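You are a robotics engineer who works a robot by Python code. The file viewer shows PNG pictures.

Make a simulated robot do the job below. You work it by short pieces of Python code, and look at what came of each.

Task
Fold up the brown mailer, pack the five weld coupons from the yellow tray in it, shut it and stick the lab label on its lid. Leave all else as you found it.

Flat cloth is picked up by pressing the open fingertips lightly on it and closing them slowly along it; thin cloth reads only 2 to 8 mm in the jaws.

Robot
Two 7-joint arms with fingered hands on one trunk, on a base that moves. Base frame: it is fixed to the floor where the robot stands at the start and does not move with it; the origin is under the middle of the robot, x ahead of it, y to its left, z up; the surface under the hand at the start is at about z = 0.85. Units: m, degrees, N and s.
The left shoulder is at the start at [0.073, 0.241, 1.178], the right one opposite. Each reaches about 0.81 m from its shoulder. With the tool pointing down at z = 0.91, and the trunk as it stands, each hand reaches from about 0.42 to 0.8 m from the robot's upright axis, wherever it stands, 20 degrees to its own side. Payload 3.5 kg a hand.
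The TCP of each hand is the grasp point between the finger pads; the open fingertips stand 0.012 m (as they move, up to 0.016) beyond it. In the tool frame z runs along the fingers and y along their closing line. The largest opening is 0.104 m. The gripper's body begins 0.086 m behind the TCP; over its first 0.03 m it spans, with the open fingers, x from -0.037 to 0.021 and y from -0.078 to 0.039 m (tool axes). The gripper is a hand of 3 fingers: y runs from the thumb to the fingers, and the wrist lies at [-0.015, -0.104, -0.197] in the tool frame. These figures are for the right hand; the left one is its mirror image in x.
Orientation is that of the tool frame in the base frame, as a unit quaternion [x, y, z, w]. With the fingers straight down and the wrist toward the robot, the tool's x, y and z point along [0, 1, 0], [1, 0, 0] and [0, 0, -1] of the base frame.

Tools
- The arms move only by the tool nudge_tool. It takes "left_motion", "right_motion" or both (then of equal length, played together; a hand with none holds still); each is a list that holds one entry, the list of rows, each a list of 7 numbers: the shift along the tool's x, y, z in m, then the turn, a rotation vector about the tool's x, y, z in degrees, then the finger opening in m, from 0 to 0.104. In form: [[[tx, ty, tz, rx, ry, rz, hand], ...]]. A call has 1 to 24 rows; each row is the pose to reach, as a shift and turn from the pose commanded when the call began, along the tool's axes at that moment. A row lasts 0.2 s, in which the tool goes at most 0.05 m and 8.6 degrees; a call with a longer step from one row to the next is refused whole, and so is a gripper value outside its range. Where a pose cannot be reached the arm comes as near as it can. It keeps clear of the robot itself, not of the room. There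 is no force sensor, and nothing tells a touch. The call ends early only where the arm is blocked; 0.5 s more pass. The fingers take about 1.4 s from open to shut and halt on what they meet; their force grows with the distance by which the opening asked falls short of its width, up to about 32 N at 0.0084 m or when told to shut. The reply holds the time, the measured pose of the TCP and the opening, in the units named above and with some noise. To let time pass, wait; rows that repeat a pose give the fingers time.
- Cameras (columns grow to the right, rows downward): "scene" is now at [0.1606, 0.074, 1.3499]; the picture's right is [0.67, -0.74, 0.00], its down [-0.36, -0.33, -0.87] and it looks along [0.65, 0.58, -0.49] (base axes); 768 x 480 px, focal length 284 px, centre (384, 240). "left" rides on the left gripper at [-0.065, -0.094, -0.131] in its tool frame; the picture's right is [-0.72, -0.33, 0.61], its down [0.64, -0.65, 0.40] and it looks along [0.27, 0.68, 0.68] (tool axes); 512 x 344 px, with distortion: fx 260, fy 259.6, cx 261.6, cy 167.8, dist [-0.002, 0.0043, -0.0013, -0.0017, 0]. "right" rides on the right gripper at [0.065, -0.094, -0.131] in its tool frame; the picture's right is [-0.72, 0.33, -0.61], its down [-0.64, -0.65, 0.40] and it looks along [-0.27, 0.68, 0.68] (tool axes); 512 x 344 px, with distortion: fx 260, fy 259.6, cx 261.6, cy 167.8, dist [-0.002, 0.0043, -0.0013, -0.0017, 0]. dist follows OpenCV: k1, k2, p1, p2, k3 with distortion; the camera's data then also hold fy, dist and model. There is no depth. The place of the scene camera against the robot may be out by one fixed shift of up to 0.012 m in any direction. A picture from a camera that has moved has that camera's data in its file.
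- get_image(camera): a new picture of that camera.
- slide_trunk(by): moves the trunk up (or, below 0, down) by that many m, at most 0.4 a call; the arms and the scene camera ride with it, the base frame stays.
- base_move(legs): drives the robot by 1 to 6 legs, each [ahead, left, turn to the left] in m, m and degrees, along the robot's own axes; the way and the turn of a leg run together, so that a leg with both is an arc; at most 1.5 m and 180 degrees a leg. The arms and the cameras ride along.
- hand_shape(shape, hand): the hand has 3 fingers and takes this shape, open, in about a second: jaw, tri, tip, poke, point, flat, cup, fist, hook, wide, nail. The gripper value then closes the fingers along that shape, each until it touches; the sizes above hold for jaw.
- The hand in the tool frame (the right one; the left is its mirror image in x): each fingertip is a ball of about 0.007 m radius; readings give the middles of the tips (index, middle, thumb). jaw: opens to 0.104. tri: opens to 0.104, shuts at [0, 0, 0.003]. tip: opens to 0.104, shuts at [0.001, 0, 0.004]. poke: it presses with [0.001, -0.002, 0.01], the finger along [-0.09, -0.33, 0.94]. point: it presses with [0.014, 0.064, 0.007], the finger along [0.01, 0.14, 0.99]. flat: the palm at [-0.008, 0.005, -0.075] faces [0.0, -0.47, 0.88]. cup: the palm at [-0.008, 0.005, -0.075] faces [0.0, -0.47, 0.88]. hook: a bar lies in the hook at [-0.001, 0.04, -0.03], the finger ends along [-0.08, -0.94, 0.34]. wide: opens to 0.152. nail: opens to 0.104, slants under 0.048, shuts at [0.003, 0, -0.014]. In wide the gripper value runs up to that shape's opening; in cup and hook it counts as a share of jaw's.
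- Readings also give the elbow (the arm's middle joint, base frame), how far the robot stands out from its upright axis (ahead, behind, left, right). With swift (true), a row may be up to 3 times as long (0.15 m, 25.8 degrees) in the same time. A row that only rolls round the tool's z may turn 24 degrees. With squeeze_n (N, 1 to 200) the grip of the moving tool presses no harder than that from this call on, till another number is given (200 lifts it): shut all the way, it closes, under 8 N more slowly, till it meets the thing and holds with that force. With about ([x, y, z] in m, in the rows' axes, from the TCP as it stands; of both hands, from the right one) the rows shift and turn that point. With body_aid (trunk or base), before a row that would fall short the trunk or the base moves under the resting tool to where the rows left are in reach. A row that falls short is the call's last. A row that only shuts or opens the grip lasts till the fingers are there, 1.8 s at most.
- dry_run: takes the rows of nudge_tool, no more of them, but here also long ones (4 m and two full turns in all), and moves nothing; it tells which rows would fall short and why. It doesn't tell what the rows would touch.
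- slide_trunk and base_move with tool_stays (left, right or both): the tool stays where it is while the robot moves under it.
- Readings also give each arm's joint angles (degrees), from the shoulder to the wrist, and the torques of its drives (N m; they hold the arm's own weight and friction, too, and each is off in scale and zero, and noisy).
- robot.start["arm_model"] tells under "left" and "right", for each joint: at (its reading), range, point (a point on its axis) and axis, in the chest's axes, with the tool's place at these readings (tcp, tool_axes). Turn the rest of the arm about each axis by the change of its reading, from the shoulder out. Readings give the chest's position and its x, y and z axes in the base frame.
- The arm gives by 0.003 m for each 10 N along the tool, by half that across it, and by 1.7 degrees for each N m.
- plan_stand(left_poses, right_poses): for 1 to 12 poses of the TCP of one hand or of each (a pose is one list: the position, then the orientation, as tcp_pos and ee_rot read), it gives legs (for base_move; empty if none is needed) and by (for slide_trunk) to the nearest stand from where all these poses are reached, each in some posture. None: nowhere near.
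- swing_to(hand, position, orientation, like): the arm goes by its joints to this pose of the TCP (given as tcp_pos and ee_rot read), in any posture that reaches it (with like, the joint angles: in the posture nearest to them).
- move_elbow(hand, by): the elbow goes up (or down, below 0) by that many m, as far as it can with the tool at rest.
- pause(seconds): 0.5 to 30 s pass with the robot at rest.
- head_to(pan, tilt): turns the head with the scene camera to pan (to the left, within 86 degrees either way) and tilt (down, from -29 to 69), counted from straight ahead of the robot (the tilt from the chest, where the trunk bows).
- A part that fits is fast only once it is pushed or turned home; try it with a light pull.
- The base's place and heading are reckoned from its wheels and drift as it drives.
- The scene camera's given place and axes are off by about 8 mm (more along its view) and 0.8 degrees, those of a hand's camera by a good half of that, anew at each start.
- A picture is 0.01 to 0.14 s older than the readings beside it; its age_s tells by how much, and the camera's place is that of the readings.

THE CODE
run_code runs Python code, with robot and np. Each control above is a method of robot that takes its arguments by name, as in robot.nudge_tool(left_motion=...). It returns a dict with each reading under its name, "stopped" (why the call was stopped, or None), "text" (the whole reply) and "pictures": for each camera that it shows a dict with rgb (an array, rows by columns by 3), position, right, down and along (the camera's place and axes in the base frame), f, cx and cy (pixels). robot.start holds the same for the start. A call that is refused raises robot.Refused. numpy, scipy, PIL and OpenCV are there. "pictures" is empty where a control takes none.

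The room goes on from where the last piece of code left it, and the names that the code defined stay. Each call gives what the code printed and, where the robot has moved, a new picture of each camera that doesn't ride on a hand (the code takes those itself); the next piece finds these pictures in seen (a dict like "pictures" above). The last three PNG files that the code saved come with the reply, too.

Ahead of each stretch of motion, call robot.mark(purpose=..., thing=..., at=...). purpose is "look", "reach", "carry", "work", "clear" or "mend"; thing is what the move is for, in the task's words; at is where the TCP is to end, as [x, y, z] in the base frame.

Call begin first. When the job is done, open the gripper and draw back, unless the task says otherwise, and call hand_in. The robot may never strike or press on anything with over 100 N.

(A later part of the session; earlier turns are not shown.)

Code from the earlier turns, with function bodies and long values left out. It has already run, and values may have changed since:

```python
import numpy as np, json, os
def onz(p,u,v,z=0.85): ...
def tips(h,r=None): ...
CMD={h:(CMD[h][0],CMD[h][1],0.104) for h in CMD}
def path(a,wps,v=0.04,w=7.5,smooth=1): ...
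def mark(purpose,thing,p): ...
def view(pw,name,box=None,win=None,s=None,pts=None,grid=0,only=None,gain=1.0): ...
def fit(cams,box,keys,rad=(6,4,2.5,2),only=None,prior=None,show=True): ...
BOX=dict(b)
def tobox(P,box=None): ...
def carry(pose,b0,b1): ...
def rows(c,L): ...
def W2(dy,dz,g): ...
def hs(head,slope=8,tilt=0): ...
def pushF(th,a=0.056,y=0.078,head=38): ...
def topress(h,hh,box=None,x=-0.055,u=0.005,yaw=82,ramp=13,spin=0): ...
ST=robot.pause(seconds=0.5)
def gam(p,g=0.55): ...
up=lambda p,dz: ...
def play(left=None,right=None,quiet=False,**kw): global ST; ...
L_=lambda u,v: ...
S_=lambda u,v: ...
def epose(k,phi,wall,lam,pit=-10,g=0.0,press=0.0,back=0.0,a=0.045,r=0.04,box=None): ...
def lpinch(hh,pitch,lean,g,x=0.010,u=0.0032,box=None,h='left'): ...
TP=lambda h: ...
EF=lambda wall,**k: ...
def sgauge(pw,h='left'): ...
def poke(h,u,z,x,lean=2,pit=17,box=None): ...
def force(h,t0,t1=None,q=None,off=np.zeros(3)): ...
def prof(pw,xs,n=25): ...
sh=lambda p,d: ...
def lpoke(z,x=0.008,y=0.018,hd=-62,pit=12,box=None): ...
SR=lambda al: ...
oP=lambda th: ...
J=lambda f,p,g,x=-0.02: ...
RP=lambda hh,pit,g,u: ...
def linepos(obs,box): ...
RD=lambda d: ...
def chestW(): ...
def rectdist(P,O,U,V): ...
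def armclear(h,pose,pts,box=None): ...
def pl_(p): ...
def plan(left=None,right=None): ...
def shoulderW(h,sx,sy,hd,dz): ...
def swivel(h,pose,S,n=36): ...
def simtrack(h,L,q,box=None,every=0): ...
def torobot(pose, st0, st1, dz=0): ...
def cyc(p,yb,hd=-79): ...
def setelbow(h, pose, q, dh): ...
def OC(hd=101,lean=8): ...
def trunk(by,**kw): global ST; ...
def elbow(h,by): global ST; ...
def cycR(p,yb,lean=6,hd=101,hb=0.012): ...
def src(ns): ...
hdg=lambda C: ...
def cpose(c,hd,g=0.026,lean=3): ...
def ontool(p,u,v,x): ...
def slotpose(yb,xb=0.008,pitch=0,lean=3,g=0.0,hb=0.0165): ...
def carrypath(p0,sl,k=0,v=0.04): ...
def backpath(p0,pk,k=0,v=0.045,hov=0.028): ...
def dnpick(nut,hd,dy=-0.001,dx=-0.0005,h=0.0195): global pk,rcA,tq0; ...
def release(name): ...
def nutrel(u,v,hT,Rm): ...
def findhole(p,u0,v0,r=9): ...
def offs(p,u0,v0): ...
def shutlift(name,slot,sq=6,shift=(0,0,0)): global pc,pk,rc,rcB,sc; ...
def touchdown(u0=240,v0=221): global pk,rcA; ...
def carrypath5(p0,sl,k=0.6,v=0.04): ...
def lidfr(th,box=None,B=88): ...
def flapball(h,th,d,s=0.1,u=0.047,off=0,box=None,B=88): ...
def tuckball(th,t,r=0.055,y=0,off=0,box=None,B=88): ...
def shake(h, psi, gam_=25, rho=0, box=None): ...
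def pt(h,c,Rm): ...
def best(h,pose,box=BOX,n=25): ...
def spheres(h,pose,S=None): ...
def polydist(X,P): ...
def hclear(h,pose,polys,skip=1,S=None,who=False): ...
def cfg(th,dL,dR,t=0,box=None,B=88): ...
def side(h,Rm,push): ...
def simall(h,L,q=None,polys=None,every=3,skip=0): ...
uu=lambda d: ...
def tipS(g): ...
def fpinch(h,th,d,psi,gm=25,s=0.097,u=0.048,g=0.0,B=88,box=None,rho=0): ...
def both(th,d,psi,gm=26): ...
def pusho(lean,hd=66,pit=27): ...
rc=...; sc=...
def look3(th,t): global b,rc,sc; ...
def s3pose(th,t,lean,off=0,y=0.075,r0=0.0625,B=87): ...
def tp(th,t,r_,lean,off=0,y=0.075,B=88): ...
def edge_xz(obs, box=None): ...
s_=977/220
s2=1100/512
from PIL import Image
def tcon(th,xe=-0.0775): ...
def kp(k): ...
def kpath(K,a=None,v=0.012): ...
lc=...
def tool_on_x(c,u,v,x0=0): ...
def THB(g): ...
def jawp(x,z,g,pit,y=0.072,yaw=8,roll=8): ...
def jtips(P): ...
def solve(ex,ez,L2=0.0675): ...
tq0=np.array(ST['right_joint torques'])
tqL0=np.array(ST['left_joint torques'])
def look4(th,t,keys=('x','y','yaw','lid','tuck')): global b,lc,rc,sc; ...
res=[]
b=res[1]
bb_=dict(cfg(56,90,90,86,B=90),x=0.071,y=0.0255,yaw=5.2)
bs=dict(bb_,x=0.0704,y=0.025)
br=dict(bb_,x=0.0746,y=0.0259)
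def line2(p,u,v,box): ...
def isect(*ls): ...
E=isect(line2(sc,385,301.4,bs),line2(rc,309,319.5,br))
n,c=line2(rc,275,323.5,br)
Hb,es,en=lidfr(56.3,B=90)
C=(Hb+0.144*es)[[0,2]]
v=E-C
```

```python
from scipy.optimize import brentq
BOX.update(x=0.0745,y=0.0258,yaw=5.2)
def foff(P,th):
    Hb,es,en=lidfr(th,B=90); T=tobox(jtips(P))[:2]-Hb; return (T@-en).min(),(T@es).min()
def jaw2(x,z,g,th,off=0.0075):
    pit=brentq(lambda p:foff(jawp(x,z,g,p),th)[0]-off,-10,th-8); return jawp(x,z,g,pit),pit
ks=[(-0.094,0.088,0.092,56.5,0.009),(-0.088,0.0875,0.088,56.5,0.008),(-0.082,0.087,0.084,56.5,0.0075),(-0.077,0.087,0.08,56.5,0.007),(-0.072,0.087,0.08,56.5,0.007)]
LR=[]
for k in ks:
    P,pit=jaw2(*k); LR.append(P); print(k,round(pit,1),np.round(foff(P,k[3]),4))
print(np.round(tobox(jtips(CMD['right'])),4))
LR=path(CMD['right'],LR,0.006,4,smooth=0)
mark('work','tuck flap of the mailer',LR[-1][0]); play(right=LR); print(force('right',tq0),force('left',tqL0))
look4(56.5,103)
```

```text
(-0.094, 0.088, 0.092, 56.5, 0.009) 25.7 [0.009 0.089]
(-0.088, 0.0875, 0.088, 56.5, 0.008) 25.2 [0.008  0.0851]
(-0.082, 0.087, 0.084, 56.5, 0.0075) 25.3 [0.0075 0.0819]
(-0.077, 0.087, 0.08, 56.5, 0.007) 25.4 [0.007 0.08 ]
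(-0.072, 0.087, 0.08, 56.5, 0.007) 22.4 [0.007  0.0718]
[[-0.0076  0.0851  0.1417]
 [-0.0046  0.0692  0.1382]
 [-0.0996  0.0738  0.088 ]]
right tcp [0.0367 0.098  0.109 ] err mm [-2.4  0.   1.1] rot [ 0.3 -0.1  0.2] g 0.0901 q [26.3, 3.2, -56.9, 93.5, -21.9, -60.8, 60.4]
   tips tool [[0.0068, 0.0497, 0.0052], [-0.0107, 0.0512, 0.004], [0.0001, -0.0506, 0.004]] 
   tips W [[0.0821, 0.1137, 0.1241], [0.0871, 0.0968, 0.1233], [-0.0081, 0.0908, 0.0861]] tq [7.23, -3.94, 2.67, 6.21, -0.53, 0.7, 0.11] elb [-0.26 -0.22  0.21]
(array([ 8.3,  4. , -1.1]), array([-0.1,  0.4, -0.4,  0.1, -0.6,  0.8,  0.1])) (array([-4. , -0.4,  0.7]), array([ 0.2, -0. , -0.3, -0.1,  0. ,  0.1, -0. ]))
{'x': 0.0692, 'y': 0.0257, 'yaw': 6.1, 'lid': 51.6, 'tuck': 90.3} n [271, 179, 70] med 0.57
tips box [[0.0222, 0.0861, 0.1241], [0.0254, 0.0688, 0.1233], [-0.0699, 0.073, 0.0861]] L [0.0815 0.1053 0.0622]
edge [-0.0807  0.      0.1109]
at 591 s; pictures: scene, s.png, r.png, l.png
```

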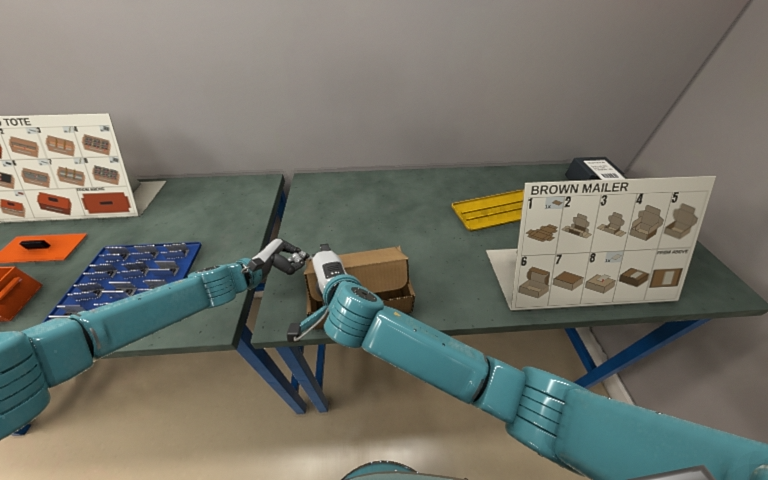

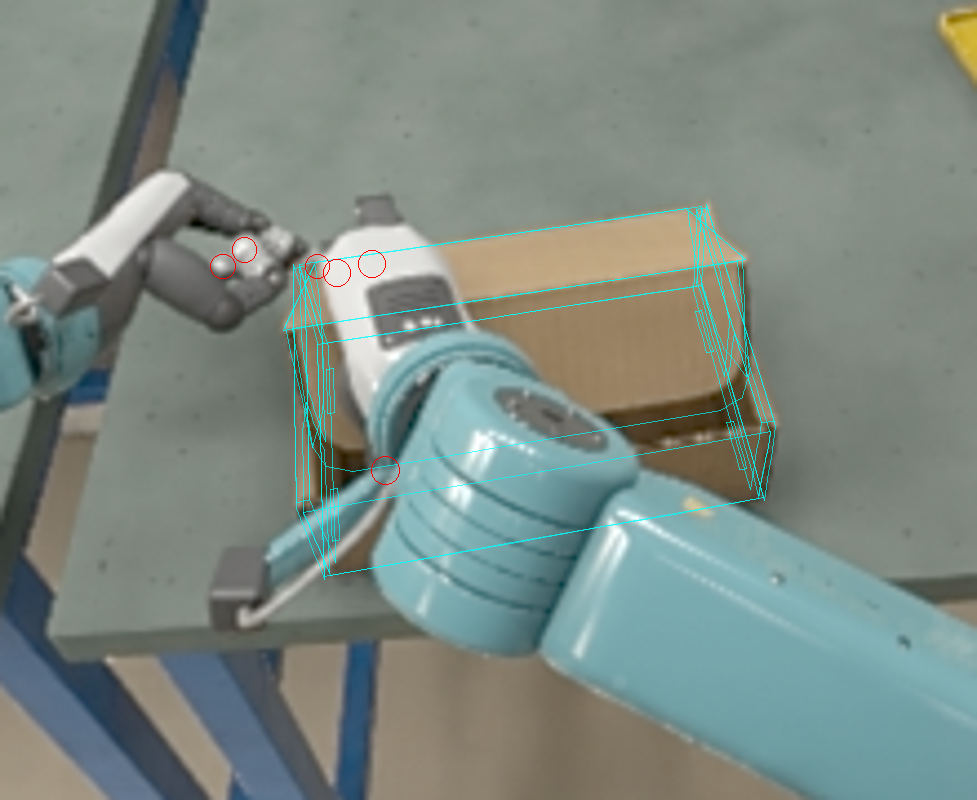

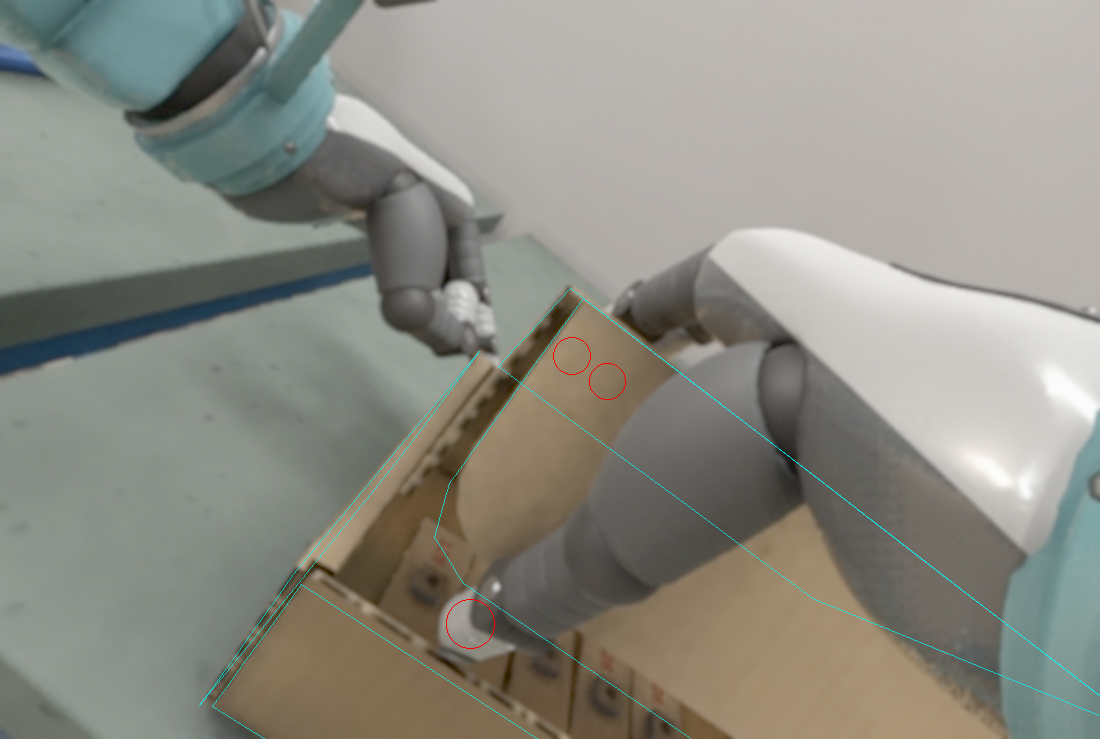

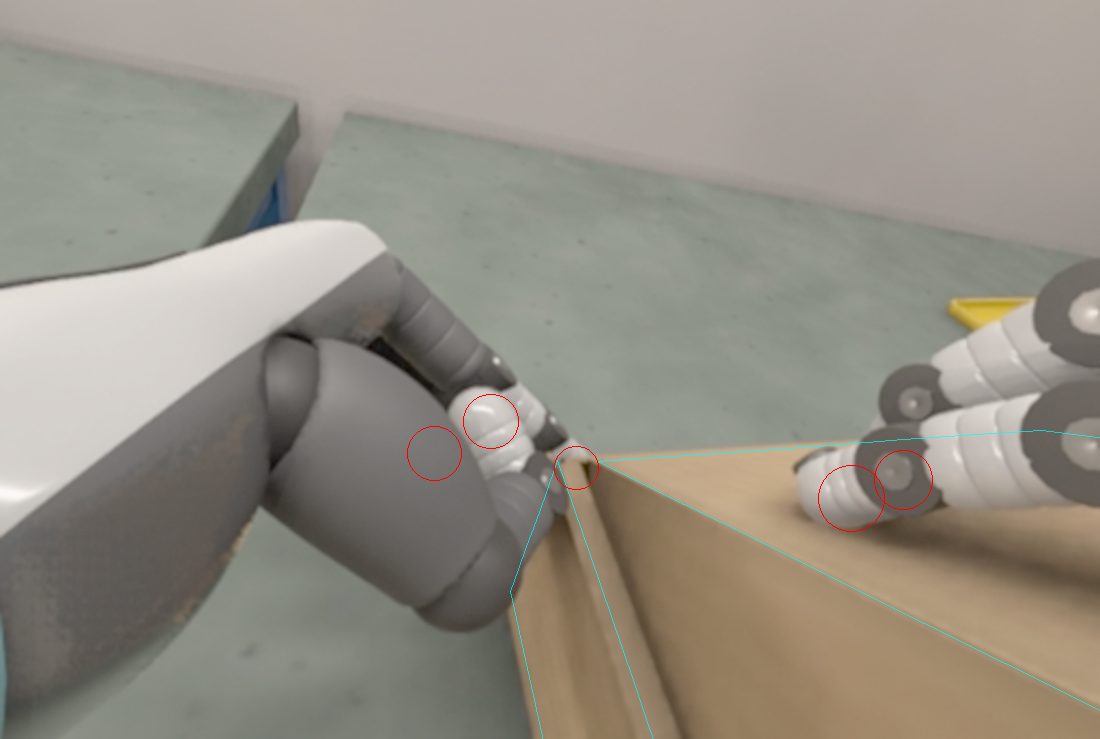

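```python
bb_=dict(cfg(53,90,90,103,B=90),x=0.072,y=0.0255,yaw=5.8)
bs,br,bl=[fit(cs,bb_,['x','y','lid'],rad=(5,4,2.5,2),only=['lid','F','oL','oR','sL','sR']) for cs in([sc],[rc],[lc])]
bt=fit([sc,rc,lc],dict(bb_,tilt=-1,fx=0.14),['x','y','yaw','lid','tilt','F','B'],rad=(5,4,2.5,2),only=['lid','F','oL','oR','sL','sR'])
view(gam(sc,0.7),'s.png',None,win=(355,240,425,320),grid=5)
view(gam(rc,0.5),'r.png',None,win=(130,220,370,344),grid=10)
```

```text
{'x': 0.0692, 'y': 0.0232, 'lid': 51.5} n [144] med 0.37
{'x': 0.0744, 'y': 0.0264, 'lid': 52.6} n [97] med 0.45
{'x': 0.0706, 'y': 0.0266, 'lid': 51.9} n [38] med 0.24
{'x': 0.0655, 'y': 0.025, 'yaw': 6.0, 'lid': 56.2, 'tilt': 1.6, 'F': 98.7, 'B': 84.2} n [137, 89, 45] med 0.47
at 591 s; pictures: s.png, r.png
```

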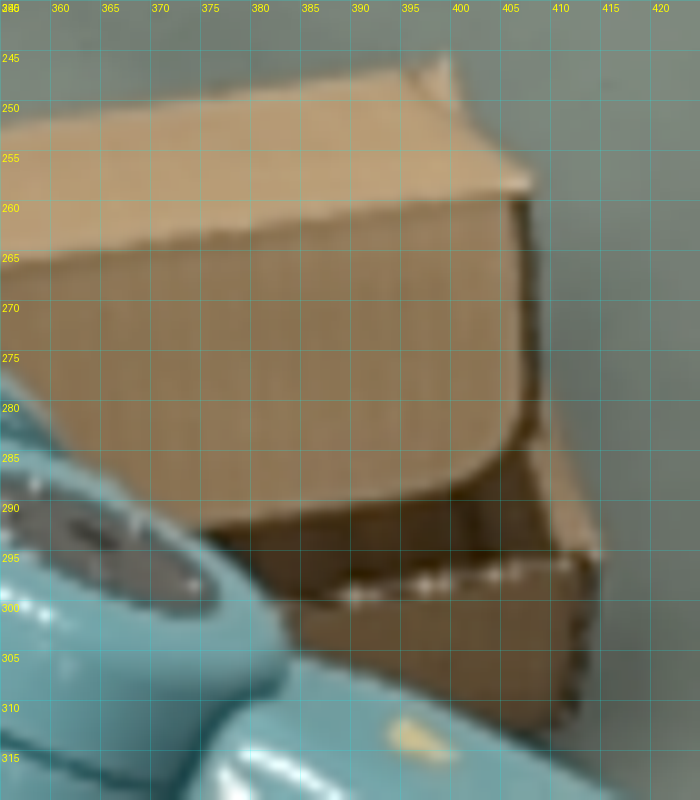

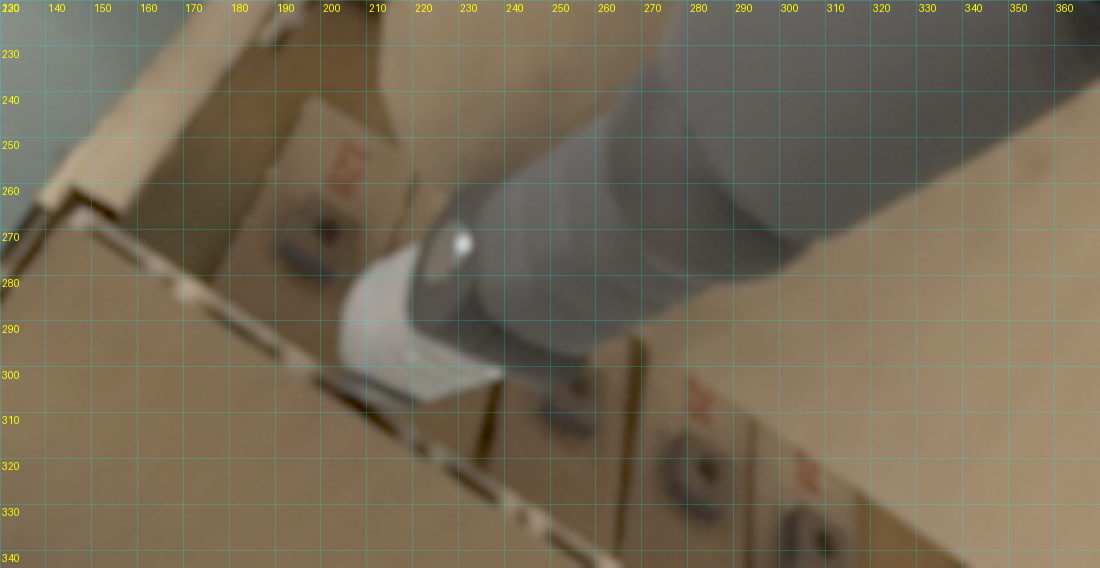

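```python
E=isect(line2(sc,388,290.6,bs),line2(rc,316,327,br)); print('edge',E,solve(*E))
n,c=line2(rc,240,329,br); print('wall top x (right cam)',(c-n[1]*0.0737)/n[0])
n,c=line2(sc,398,298.2,bs); print('wall top x (scene)',(c-n[1]*0.0737)/n[0])
print(np.round(tobox(tips('right'),br),4)); print(ST['text'])
```

```text
edge [-0.05749598  0.08665002] (np.float64(56.87228701338624), np.float64(113.48841445390771))
wall top x (right cam) -0.07845915804685427
wall top x (scene) -0.07247404965794856
[[ 0.0165  0.0861  0.1241]
 [ 0.0198  0.0688  0.1233]
 [-0.0755  0.0725  0.0861]]
clock: 591.4
left_tcp_pos: [0.2351, 0.7597, 0.9132]
left_ee_rot: [0.434, 0.774, -0.224, 0.403]
left_gripper_width: 0.0
left_shape: poke
left_fingertips: [[-0.0014, 0.0011, 0.0037], [0.0088, -0.0043, -0.0468], [-0.0063, -0.0033, -0.041]]
left_joint angles: [54.8, 31.3, -87.2, 60.4, 4.2, 6.5, 128.1]
left_joint torques: [11.21, 1.81, 3.81, 2.53, -0.15, 0.78, -0.04]
left_elbow: [-0.1793, 0.8587, 1.1645]
right_tcp_pos: [0.1586, 0.6804, 0.959]
right_ee_rot: [0.46, 0.863, 0.206, 0.027]
right_gripper_width: 0.0901
right_shape: jaw
right_fingertips: [[0.0068, 0.0497, 0.0052], [-0.0107, 0.0512, 0.004], [0.0001, -0.0506, 0.004]]
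right_joint angles: [26.3, 3.2, -56.9, 93.5, -21.9, -60.8, 60.4]
right_joint torques: [7.23, -3.94, 2.67, 6.21, -0.53, 0.7, 0.11]
right_elbow: [-0.0001, 0.2775, 1.0595]
right joints allow a turn about the tool's z of: [20.0, -80.0]
trunk travel left (down, up): [-0.426, 0.328]
robot x, y, heading: [-0.256, 0.4203, 25.1]
stands out: [0.625, 0.24, 0.437, 0.307]
chest position: [-0.2364, 0.4246, 1.3319]
chest axes: [[0.9055, 0.4215, -0.0488], [-0.422, 0.9066, -0.0001], [0.0442, 0.0207, 0.9988]]
head pan, tilt: [-7.9, 47.1]
at 591 s; pictures: none, as the robot has not moved
```

```python
BOX.update(x=0.072,y=0.026,yaw=5.9)
print(np.round(tobox(jtips(CMD['right'])),4))
wp=[jawp(-0.079,0.089,0.088,26),jawp(-0.091,0.096,0.088,28),jawp(-0.104,0.108,0.085,29),jawp(-0.115,0.124,0.08,30),jawp(-0.126,0.14,0.072,30),jawp(-0.126,0.16,0.064,30),jawp(-0.112,0.172,0.06,30)]
LR=path(CMD['right'],wp,0.012,5,smooth=1)
for P in LR: print(np.round(tobox(jtips(P))[2],3),np.round(foff(P,52),4),round(P[2],3))
mark('work','tuck flap of the mailer',LR[-1][0]); play(right=LR)
BOX.update(x=0.068); look4(53,53)
```

```text
[[ 0.0184  0.084   0.1236]
 [ 0.021   0.068   0.12  ]
 [-0.0686  0.0724  0.087 ]]
[-0.079  0.072  0.088] [0.0085 0.0798] 0.088
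[-0.085  0.072  0.092] [0.0085 0.0889] 0.088
[-0.091  0.072  0.096] [0.0086 0.0978] 0.088
[-0.097  0.072  0.102] [0.0081 0.1076] 0.086
[-0.104  0.072  0.108] [0.0083 0.1179] 0.085
[-0.109  0.072  0.116] [0.0088 0.1288] 0.083
[-0.115  0.072  0.124] [0.0095 0.1397] 0.08
[-0.121  0.072  0.132] [0.009  0.1505] 0.076
[-0.125  0.072  0.14 ] [0.0094 0.1605] 0.072
[-0.126  0.072  0.15 ] [0.0124 0.169 ] 0.068
[-0.124  0.072  0.159] [0.0171 0.1746] 0.064
[-0.119  0.072  0.166] [0.0237 0.1756] 0.062
[-0.112  0.072  0.172] [0.0309 0.1745] 0.06
right tcp [-0.0157  0.0914  0.195 ] err mm [-0.1  0.7  1.6] rot [-0.1 -0.2 -0.1] g 0.0613 q [21.8, 4.8, -59.9, 114.8, -30.1, -73.6, 56.7]
   tips tool [[0.0054, 0.0374, 0.0038], [-0.0105, 0.0377, 0.0041], [-0.0001, -0.0378, 0.0034]] 
   tips W [[0.0168, 0.1027, 0.2111], [0.021, 0.0875, 0.2088], [-0.0464, 0.0868, 0.1733]] tq [5.44, -3.56, 1.45, 7.03, -0.6, 0.76, 0.08] elb [-0.28 -0.22  0.2 ]
{'x': 0.0682, 'y': 0.0255, 'yaw': 7.1, 'lid': 51.7, 'tuck': 63.7} n [228, 209, 92] med 0.53
tips box [[-0.0415, 0.0829, 0.2111], [-0.0392, 0.0674, 0.2088], [-0.1062, 0.075, 0.1733]] L [0.0819 0.1032 0.0626]
edge [-0.1003  0.      0.1347]
at 595 s; pictures: scene, s.png, r.png, l.png
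```

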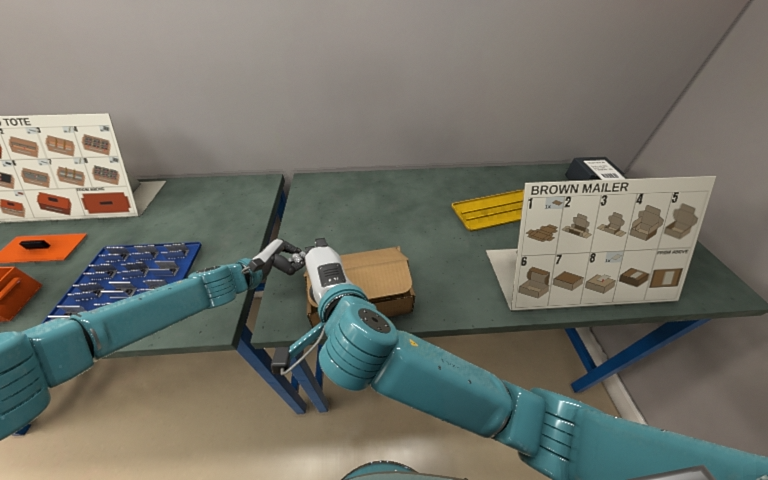

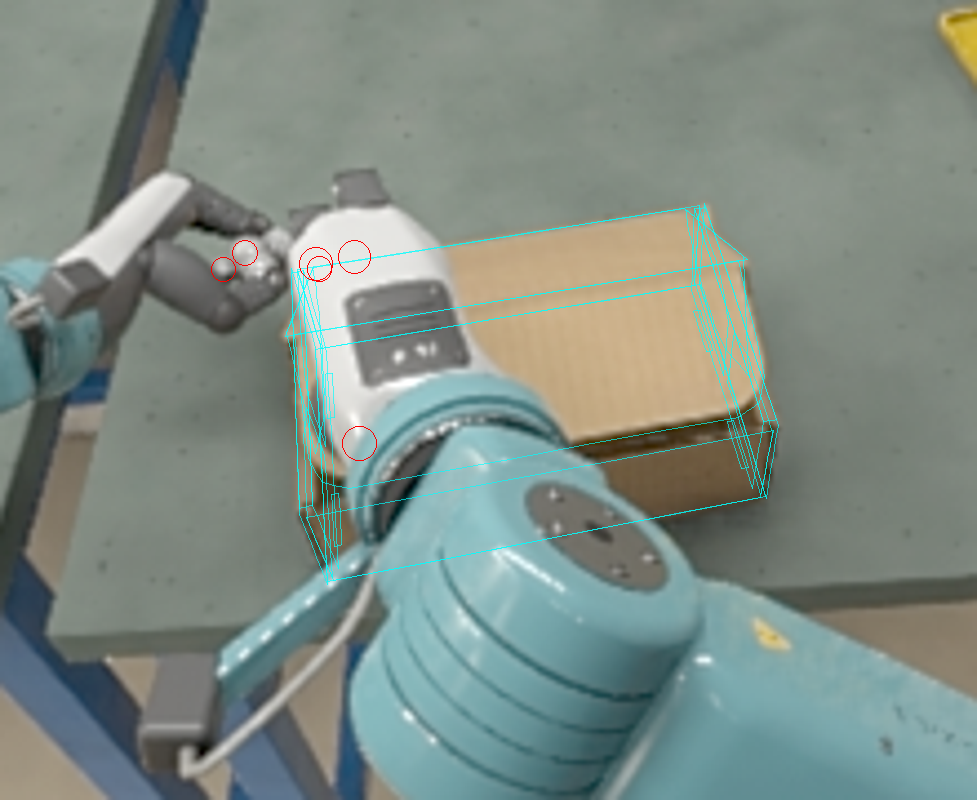

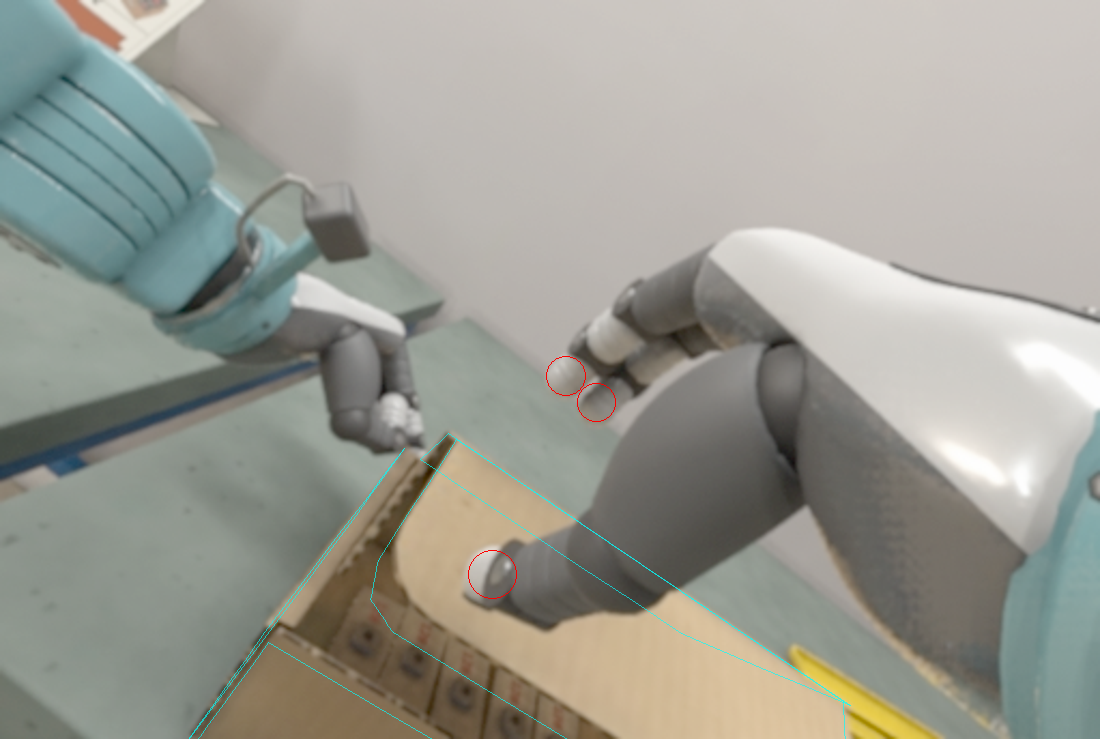

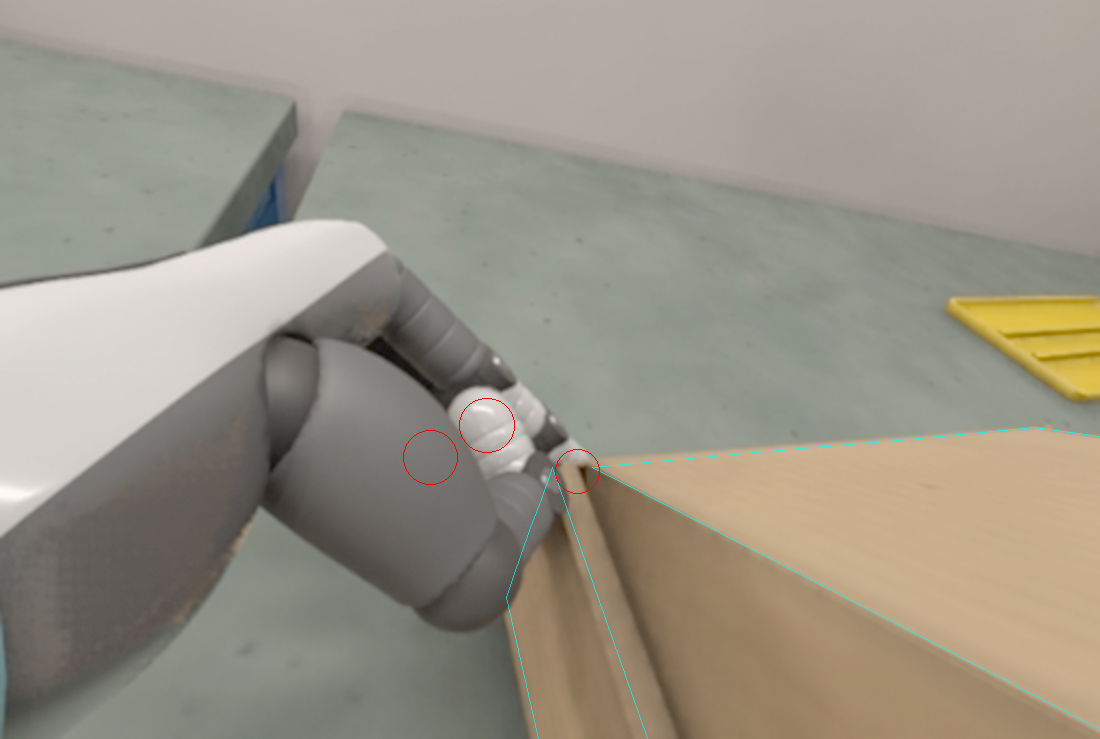

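```python
bb_=dict(cfg(52,90,90,53,B=90),x=0.069,y=0.0255,yaw=6.6)
bs,br,bl=[fit(cs,bb_,['x','y','yaw','lid'],rad=(4,2.5,2),only=['lid','F','oL','oR','sL','sR']) for cs in([sc],[rc],[lc])]
br2=fit([rc],br,['tuck'],rad=(4,2.5,2),only=['tuck'])
for t in(45,50,55,60):
    view(gam(rc,0.5),f'r{t}.png',dict(br,tuck=t),win=(110,180,410,344),s=1.8,only=['lid','tuck','F'])
ims=[Image.open(f'r{t}.png') for t in(45,50,55,60)]; w,h=ims[0].size; M=Image.new('RGB',(2*w,2*h))
for i,im in enumerate(ims): M.paste(im,((i%2)*w,(i//2)*h))
M.save('r.png')
print(np.round(tobox(tips('right'),br),4)); print(isect(line2(sc,240+660/s_,200+426/s_,bs),line2(rc,545/s2,695/s2,br)))
```

```text
{'x': 0.068, 'y': 0.024, 'yaw': 6.5, 'lid': 52.4} n [120] med 0.32
{'x': 0.0711, 'y': 0.0257, 'yaw': 6.2, 'lid': 52.1} n [121] med 0.54
{'x': 0.0697, 'y': 0.0261, 'yaw': 6.3, 'lid': 52.9} n [49] med 0.21
{'tuck': 51.0} n [35] med 0.25
[[-0.0456  0.0825  0.2111]
 [-0.0431  0.0669  0.2088]
 [-0.1102  0.0735  0.1733]]
[-0.10373369  0.14217681]
at 595 s; pictures: r55.png, r60.png, r.png
```

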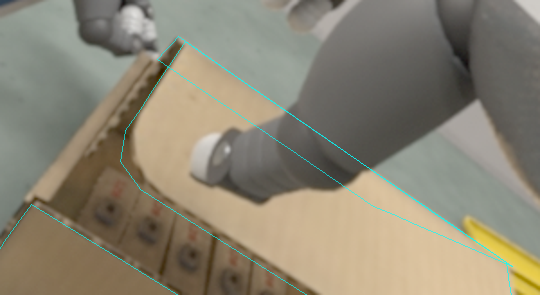

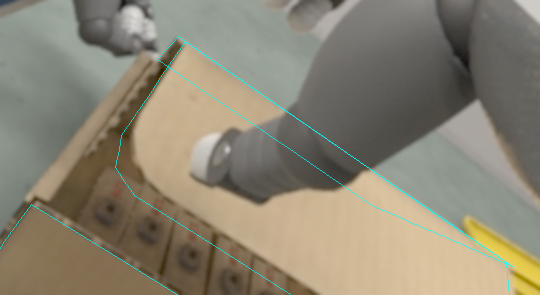

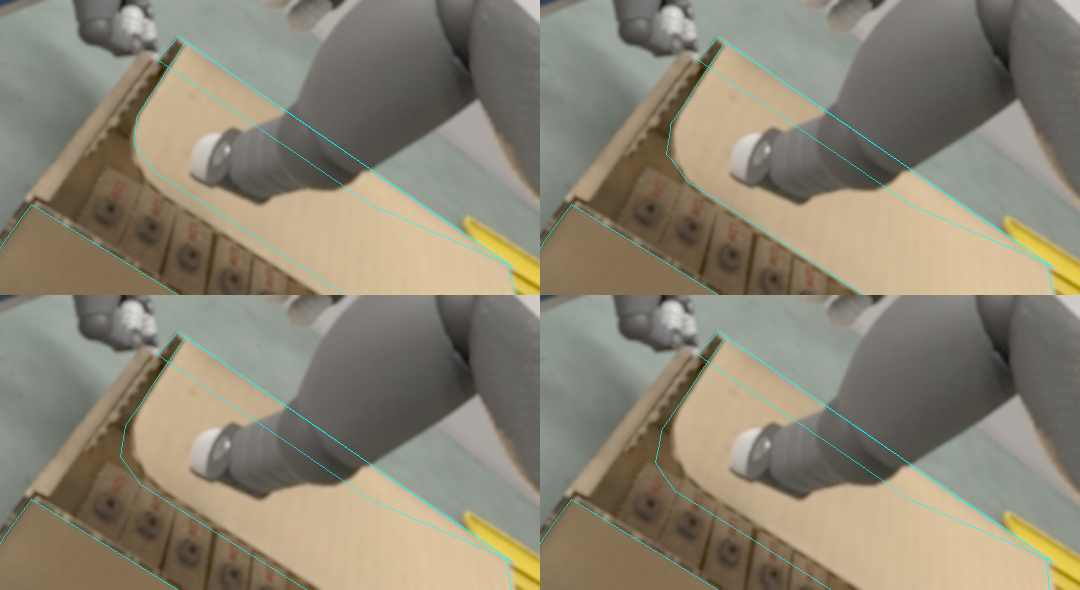

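```python
BOX.update(x=0.0705,y=0.0258,yaw=6.3)
def thb(th,t,r,off=0.0095):
    Hb,es,en=lidfr(th,B=90); t=np.radians(t); p=Hb+0.144*es+r*(np.cos(t)*es+np.sin(t)*en)+off*(np.sin(t)*es-np.cos(t)*en); return p[0],p[2]
ks=[(52.3,52,0.059,0.016,0,0.06,30),(52.3,53,0.058,0.0095,0,0.06,30),(52.5,65,0.0565,0.0095,0.001,0.06,31),(53,78,0.055,0.0095,0.002,0.06,32),(53.5,90,0.0535,0.0095,0.004,0.058,32),(54,100,0.052,0.0095,0.005,0.056,31),(54.5,107,0.051,0.0095,0.006,0.056,29)]
wp=[]
for th,t,r_,off,cx,g,pit in ks:
    x,z=thb(th,t,r_,off); wp.append(jawp(x+cx,z,g,pit)); print(round(x,4),round(z,4),np.round(foff(jawp(x,z,g,pit),th),4))
LR=path(CMD['right'],wp,0.009,5,smooth=0)
tq0=np.array(ST['right_joint torques']); tqL0=np.array(ST['left_joint torques'])
mark('work','tuck flap of the mailer',LR[-1][0]); play(right=LR); print(force('right',tq0),force('left',tqL0))
BOX.update(x=0.072); look4(54,106,keys=('x','y','yaw','lid'))
```

```text
-0.1013 0.1635 [0.0317 0.1607]
-0.0986 0.1564 [0.0277 0.1542]
-0.095 0.1445 [0.0215 0.1452]
-0.089 0.1322 [0.0171 0.134 ]
-0.0815 0.1228 [0.0133 0.1229]
-0.0741 0.1166 [0.0113 0.1128]
-0.0687 0.1128 [0.0113 0.1039]
right tcp [0.0286 0.0962 0.1339] err mm [-1.5  1.   1.2] rot [-0.1  0.  -0.1] g 0.0598 q [24.0, 5.0, -58.3, 99.1, -29.0, -60.5, 62.8]
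   tips tool [[0.0063, 0.0354, 0.0043], [-0.0113, 0.0339, 0.0035], [0.0005, -0.0402, 0.0032]] 
   tips W [[0.0596, 0.1086, 0.148], [0.0622, 0.0912, 0.1456], [-0.0049, 0.0914, 0.1119]] tq [6.84, -3.2, 3.32, 5.82, -0.72, 0.57, 0.07] elb [-0.27 -0.22  0.21]
(array([ 7.4,  2.2, -2.4]), array([ 0.1,  0.3, -0.4, -0. , -0.3,  0.3,  0. ])) (array([-1.5, -1.6, -1.2]), array([ 0. ,  0. , -0.1,  0.1,  0. , -0.1,  0. ]))
{'x': 0.0739, 'y': 0.0272, 'yaw': 6.1, 'lid': 58.1} n [293, 231, 95] med 0.57
tips box [[-0.0056, 0.0824, 0.148], [-0.0048, 0.065, 0.1456], [-0.0715, 0.0723, 0.1119]] L [0.0758 0.1046 0.0639]
edge [-0.067   0.      0.0856]
at 598 s; pictures: scene, s.png, r.png, l.png
```

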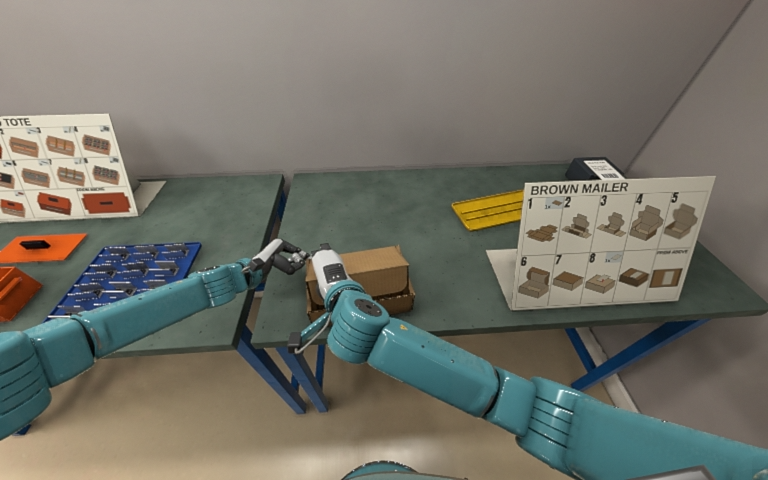

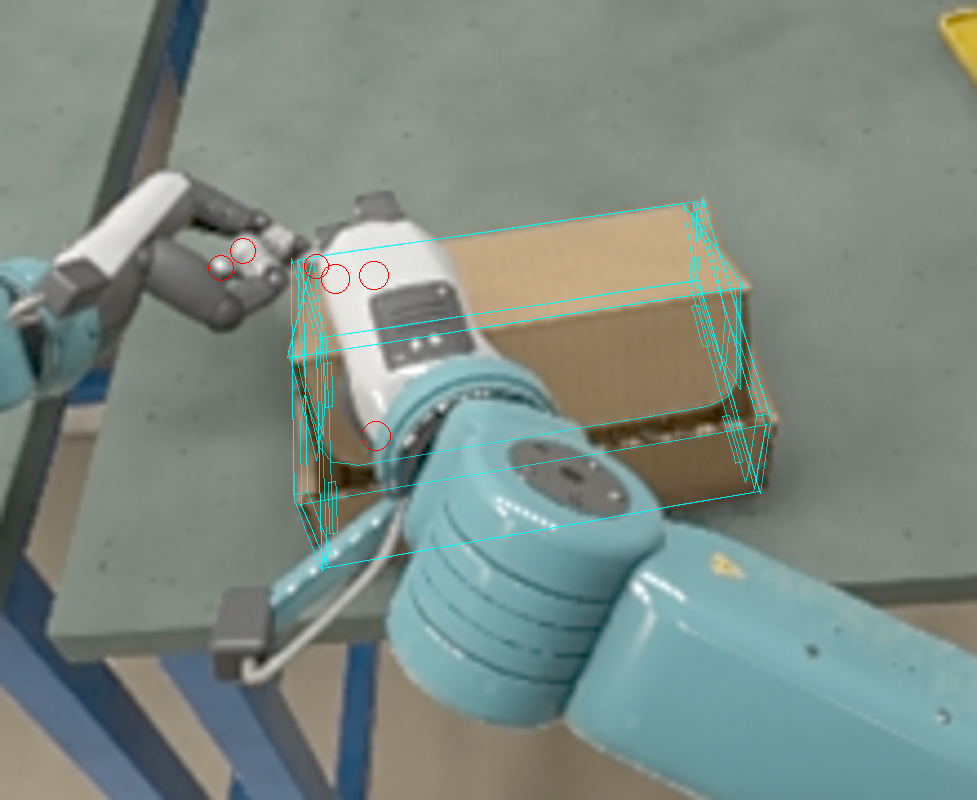

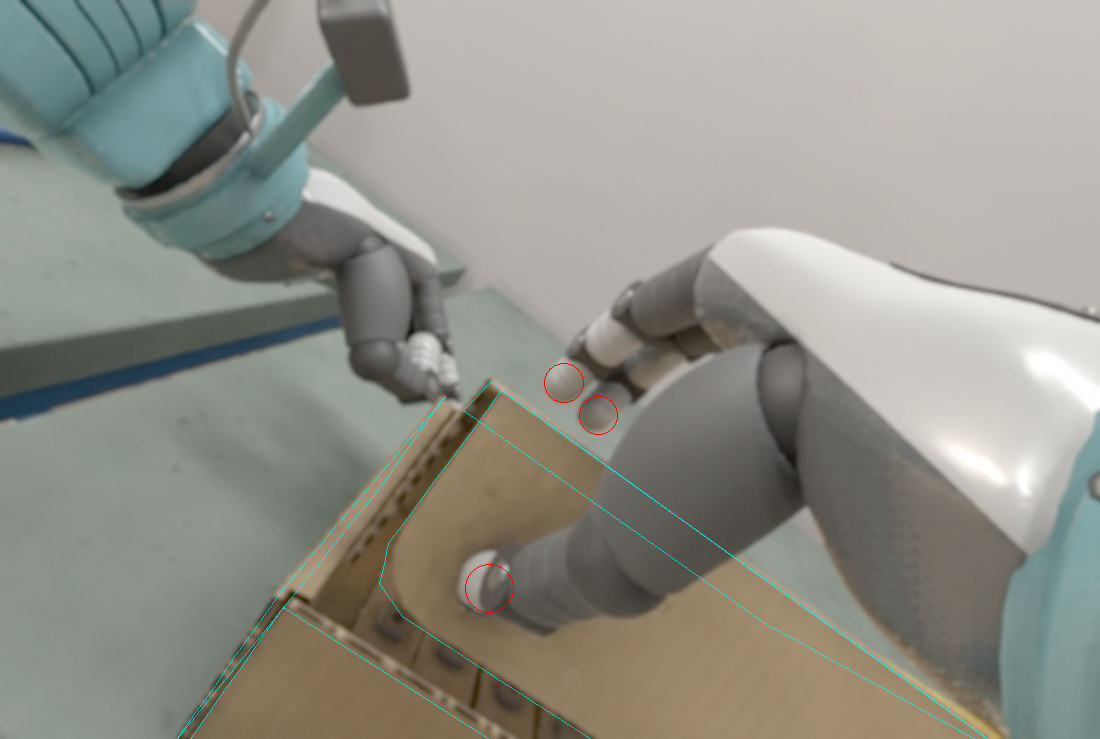

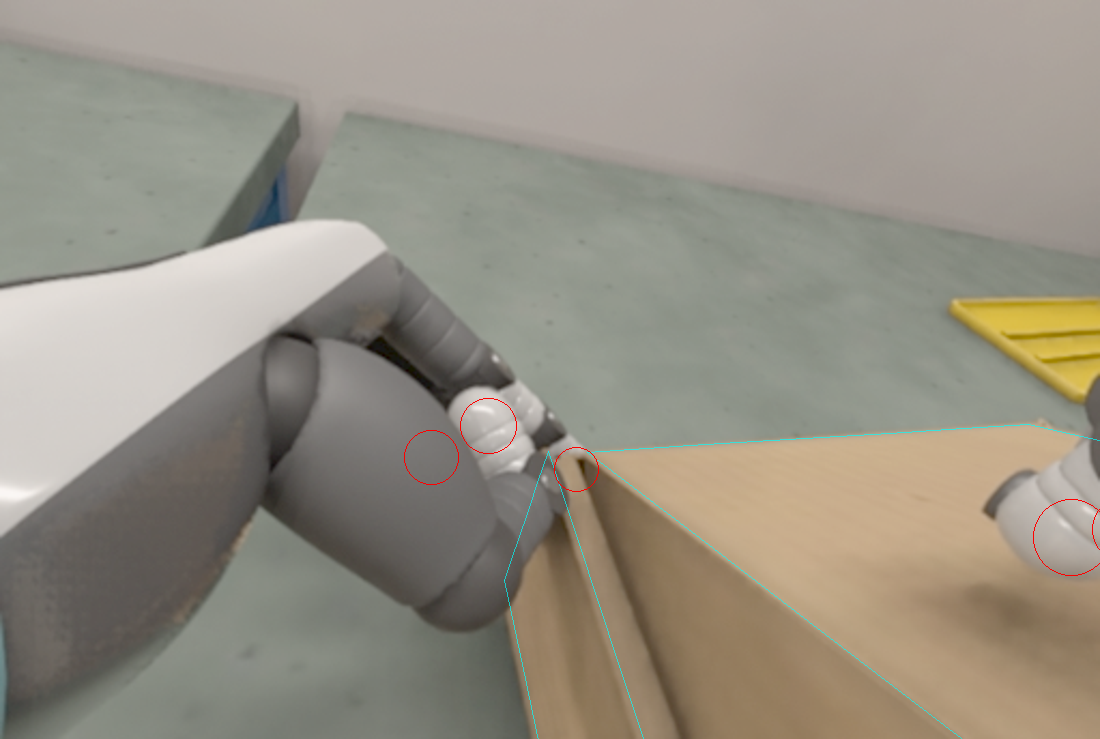

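```python
BOX.update(x=0.0739,y=0.0265,yaw=6.1)
print(np.round(tobox(jtips(CMD['right'])),4))
ks=[(58.3,107,0.044,0.015),(59.5,109,0.044,0.010),(61.5,109,0.044,0.007),(63.5,108.5,0.044,0.006),(66,106,0.043,0.006),(68.5,103,0.042,0.006)]
wp=[]
for th,t,r_,fo in ks:
    x,z=thb(th,t,r_); P,pit=jaw2(x+0.0054,z+0.0005,0.056,th,fo); wp.append(P); print(th,round(x,4),round(z,4),round(pit,1),np.round(foff(P,th),4))
LR=path(CMD['right'],wp,0.009,5,smooth=0)
mark('work','lid of the mailer',LR[-1][0]); play(right=LR); print(force('right',tq0),force('left',tqL0))
look4(68,102,keys=('x','y','yaw','lid'))
```

```text
[[-0.005   0.081   0.1476]
 [-0.002   0.0651  0.144 ]
 [-0.0664  0.0714  0.1128]]
58.3 -0.0691 0.11 23.4 [0.015  0.0919]
59.5 -0.0684 0.1064 18.2 [0.01   0.0843]
61.5 -0.0694 0.1014 17.0 [0.007  0.0814]
63.5 -0.0707 0.0965 18.2 [0.006 0.081]
66 -0.0732 0.0918 20.1 [0.006  0.0826]
68.5 -0.0758 0.0871 22.0 [0.006  0.0845]
right tcp [0.0274 0.0965 0.1055] err mm [-0.6  0.2  1.8] rot [-0.1  0.2  0.3] g 0.0566 q [25.6, 4.4, -57.7, 95.2, -21.0, -61.3, 59.9]
   tips tool [[0.0063, 0.0354, 0.0043], [-0.0116, 0.0363, 0.0046], [0.0, -0.036, 0.0025]] 
   tips W [[0.0596, 0.1098, 0.1154], [0.0649, 0.0929, 0.113], [-0.0046, 0.0905, 0.09]] tq [5.56, -2.71, 1.6, 6.19, -0.31, 0.61, 0.17] elb [-0.26 -0.22  0.21]
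(array([ 2.1,  0.4, -2. ]), array([-0.2, -0.2,  0.1, -0. , -0.3,  0. , -0.1])) (array([-0.8, -1.3, -0.7]), array([ 0.1,  0. , -0.1,  0.1,  0. , -0.1,  0. ]))
{'x': 0.0733, 'y': 0.0262, 'yaw': 6.7, 'lid': 67.4} n [294, 244, 79] med 0.65
tips box [[-0.0039, 0.0847, 0.1154], [-0.0006, 0.0672, 0.113], [-0.0699, 0.0729, 0.09]] L [0.0756 0.1059 0.0637]
edge [-0.0716  0.      0.0634]
at 600 s; pictures: scene, s.png, r.png, l.png
```

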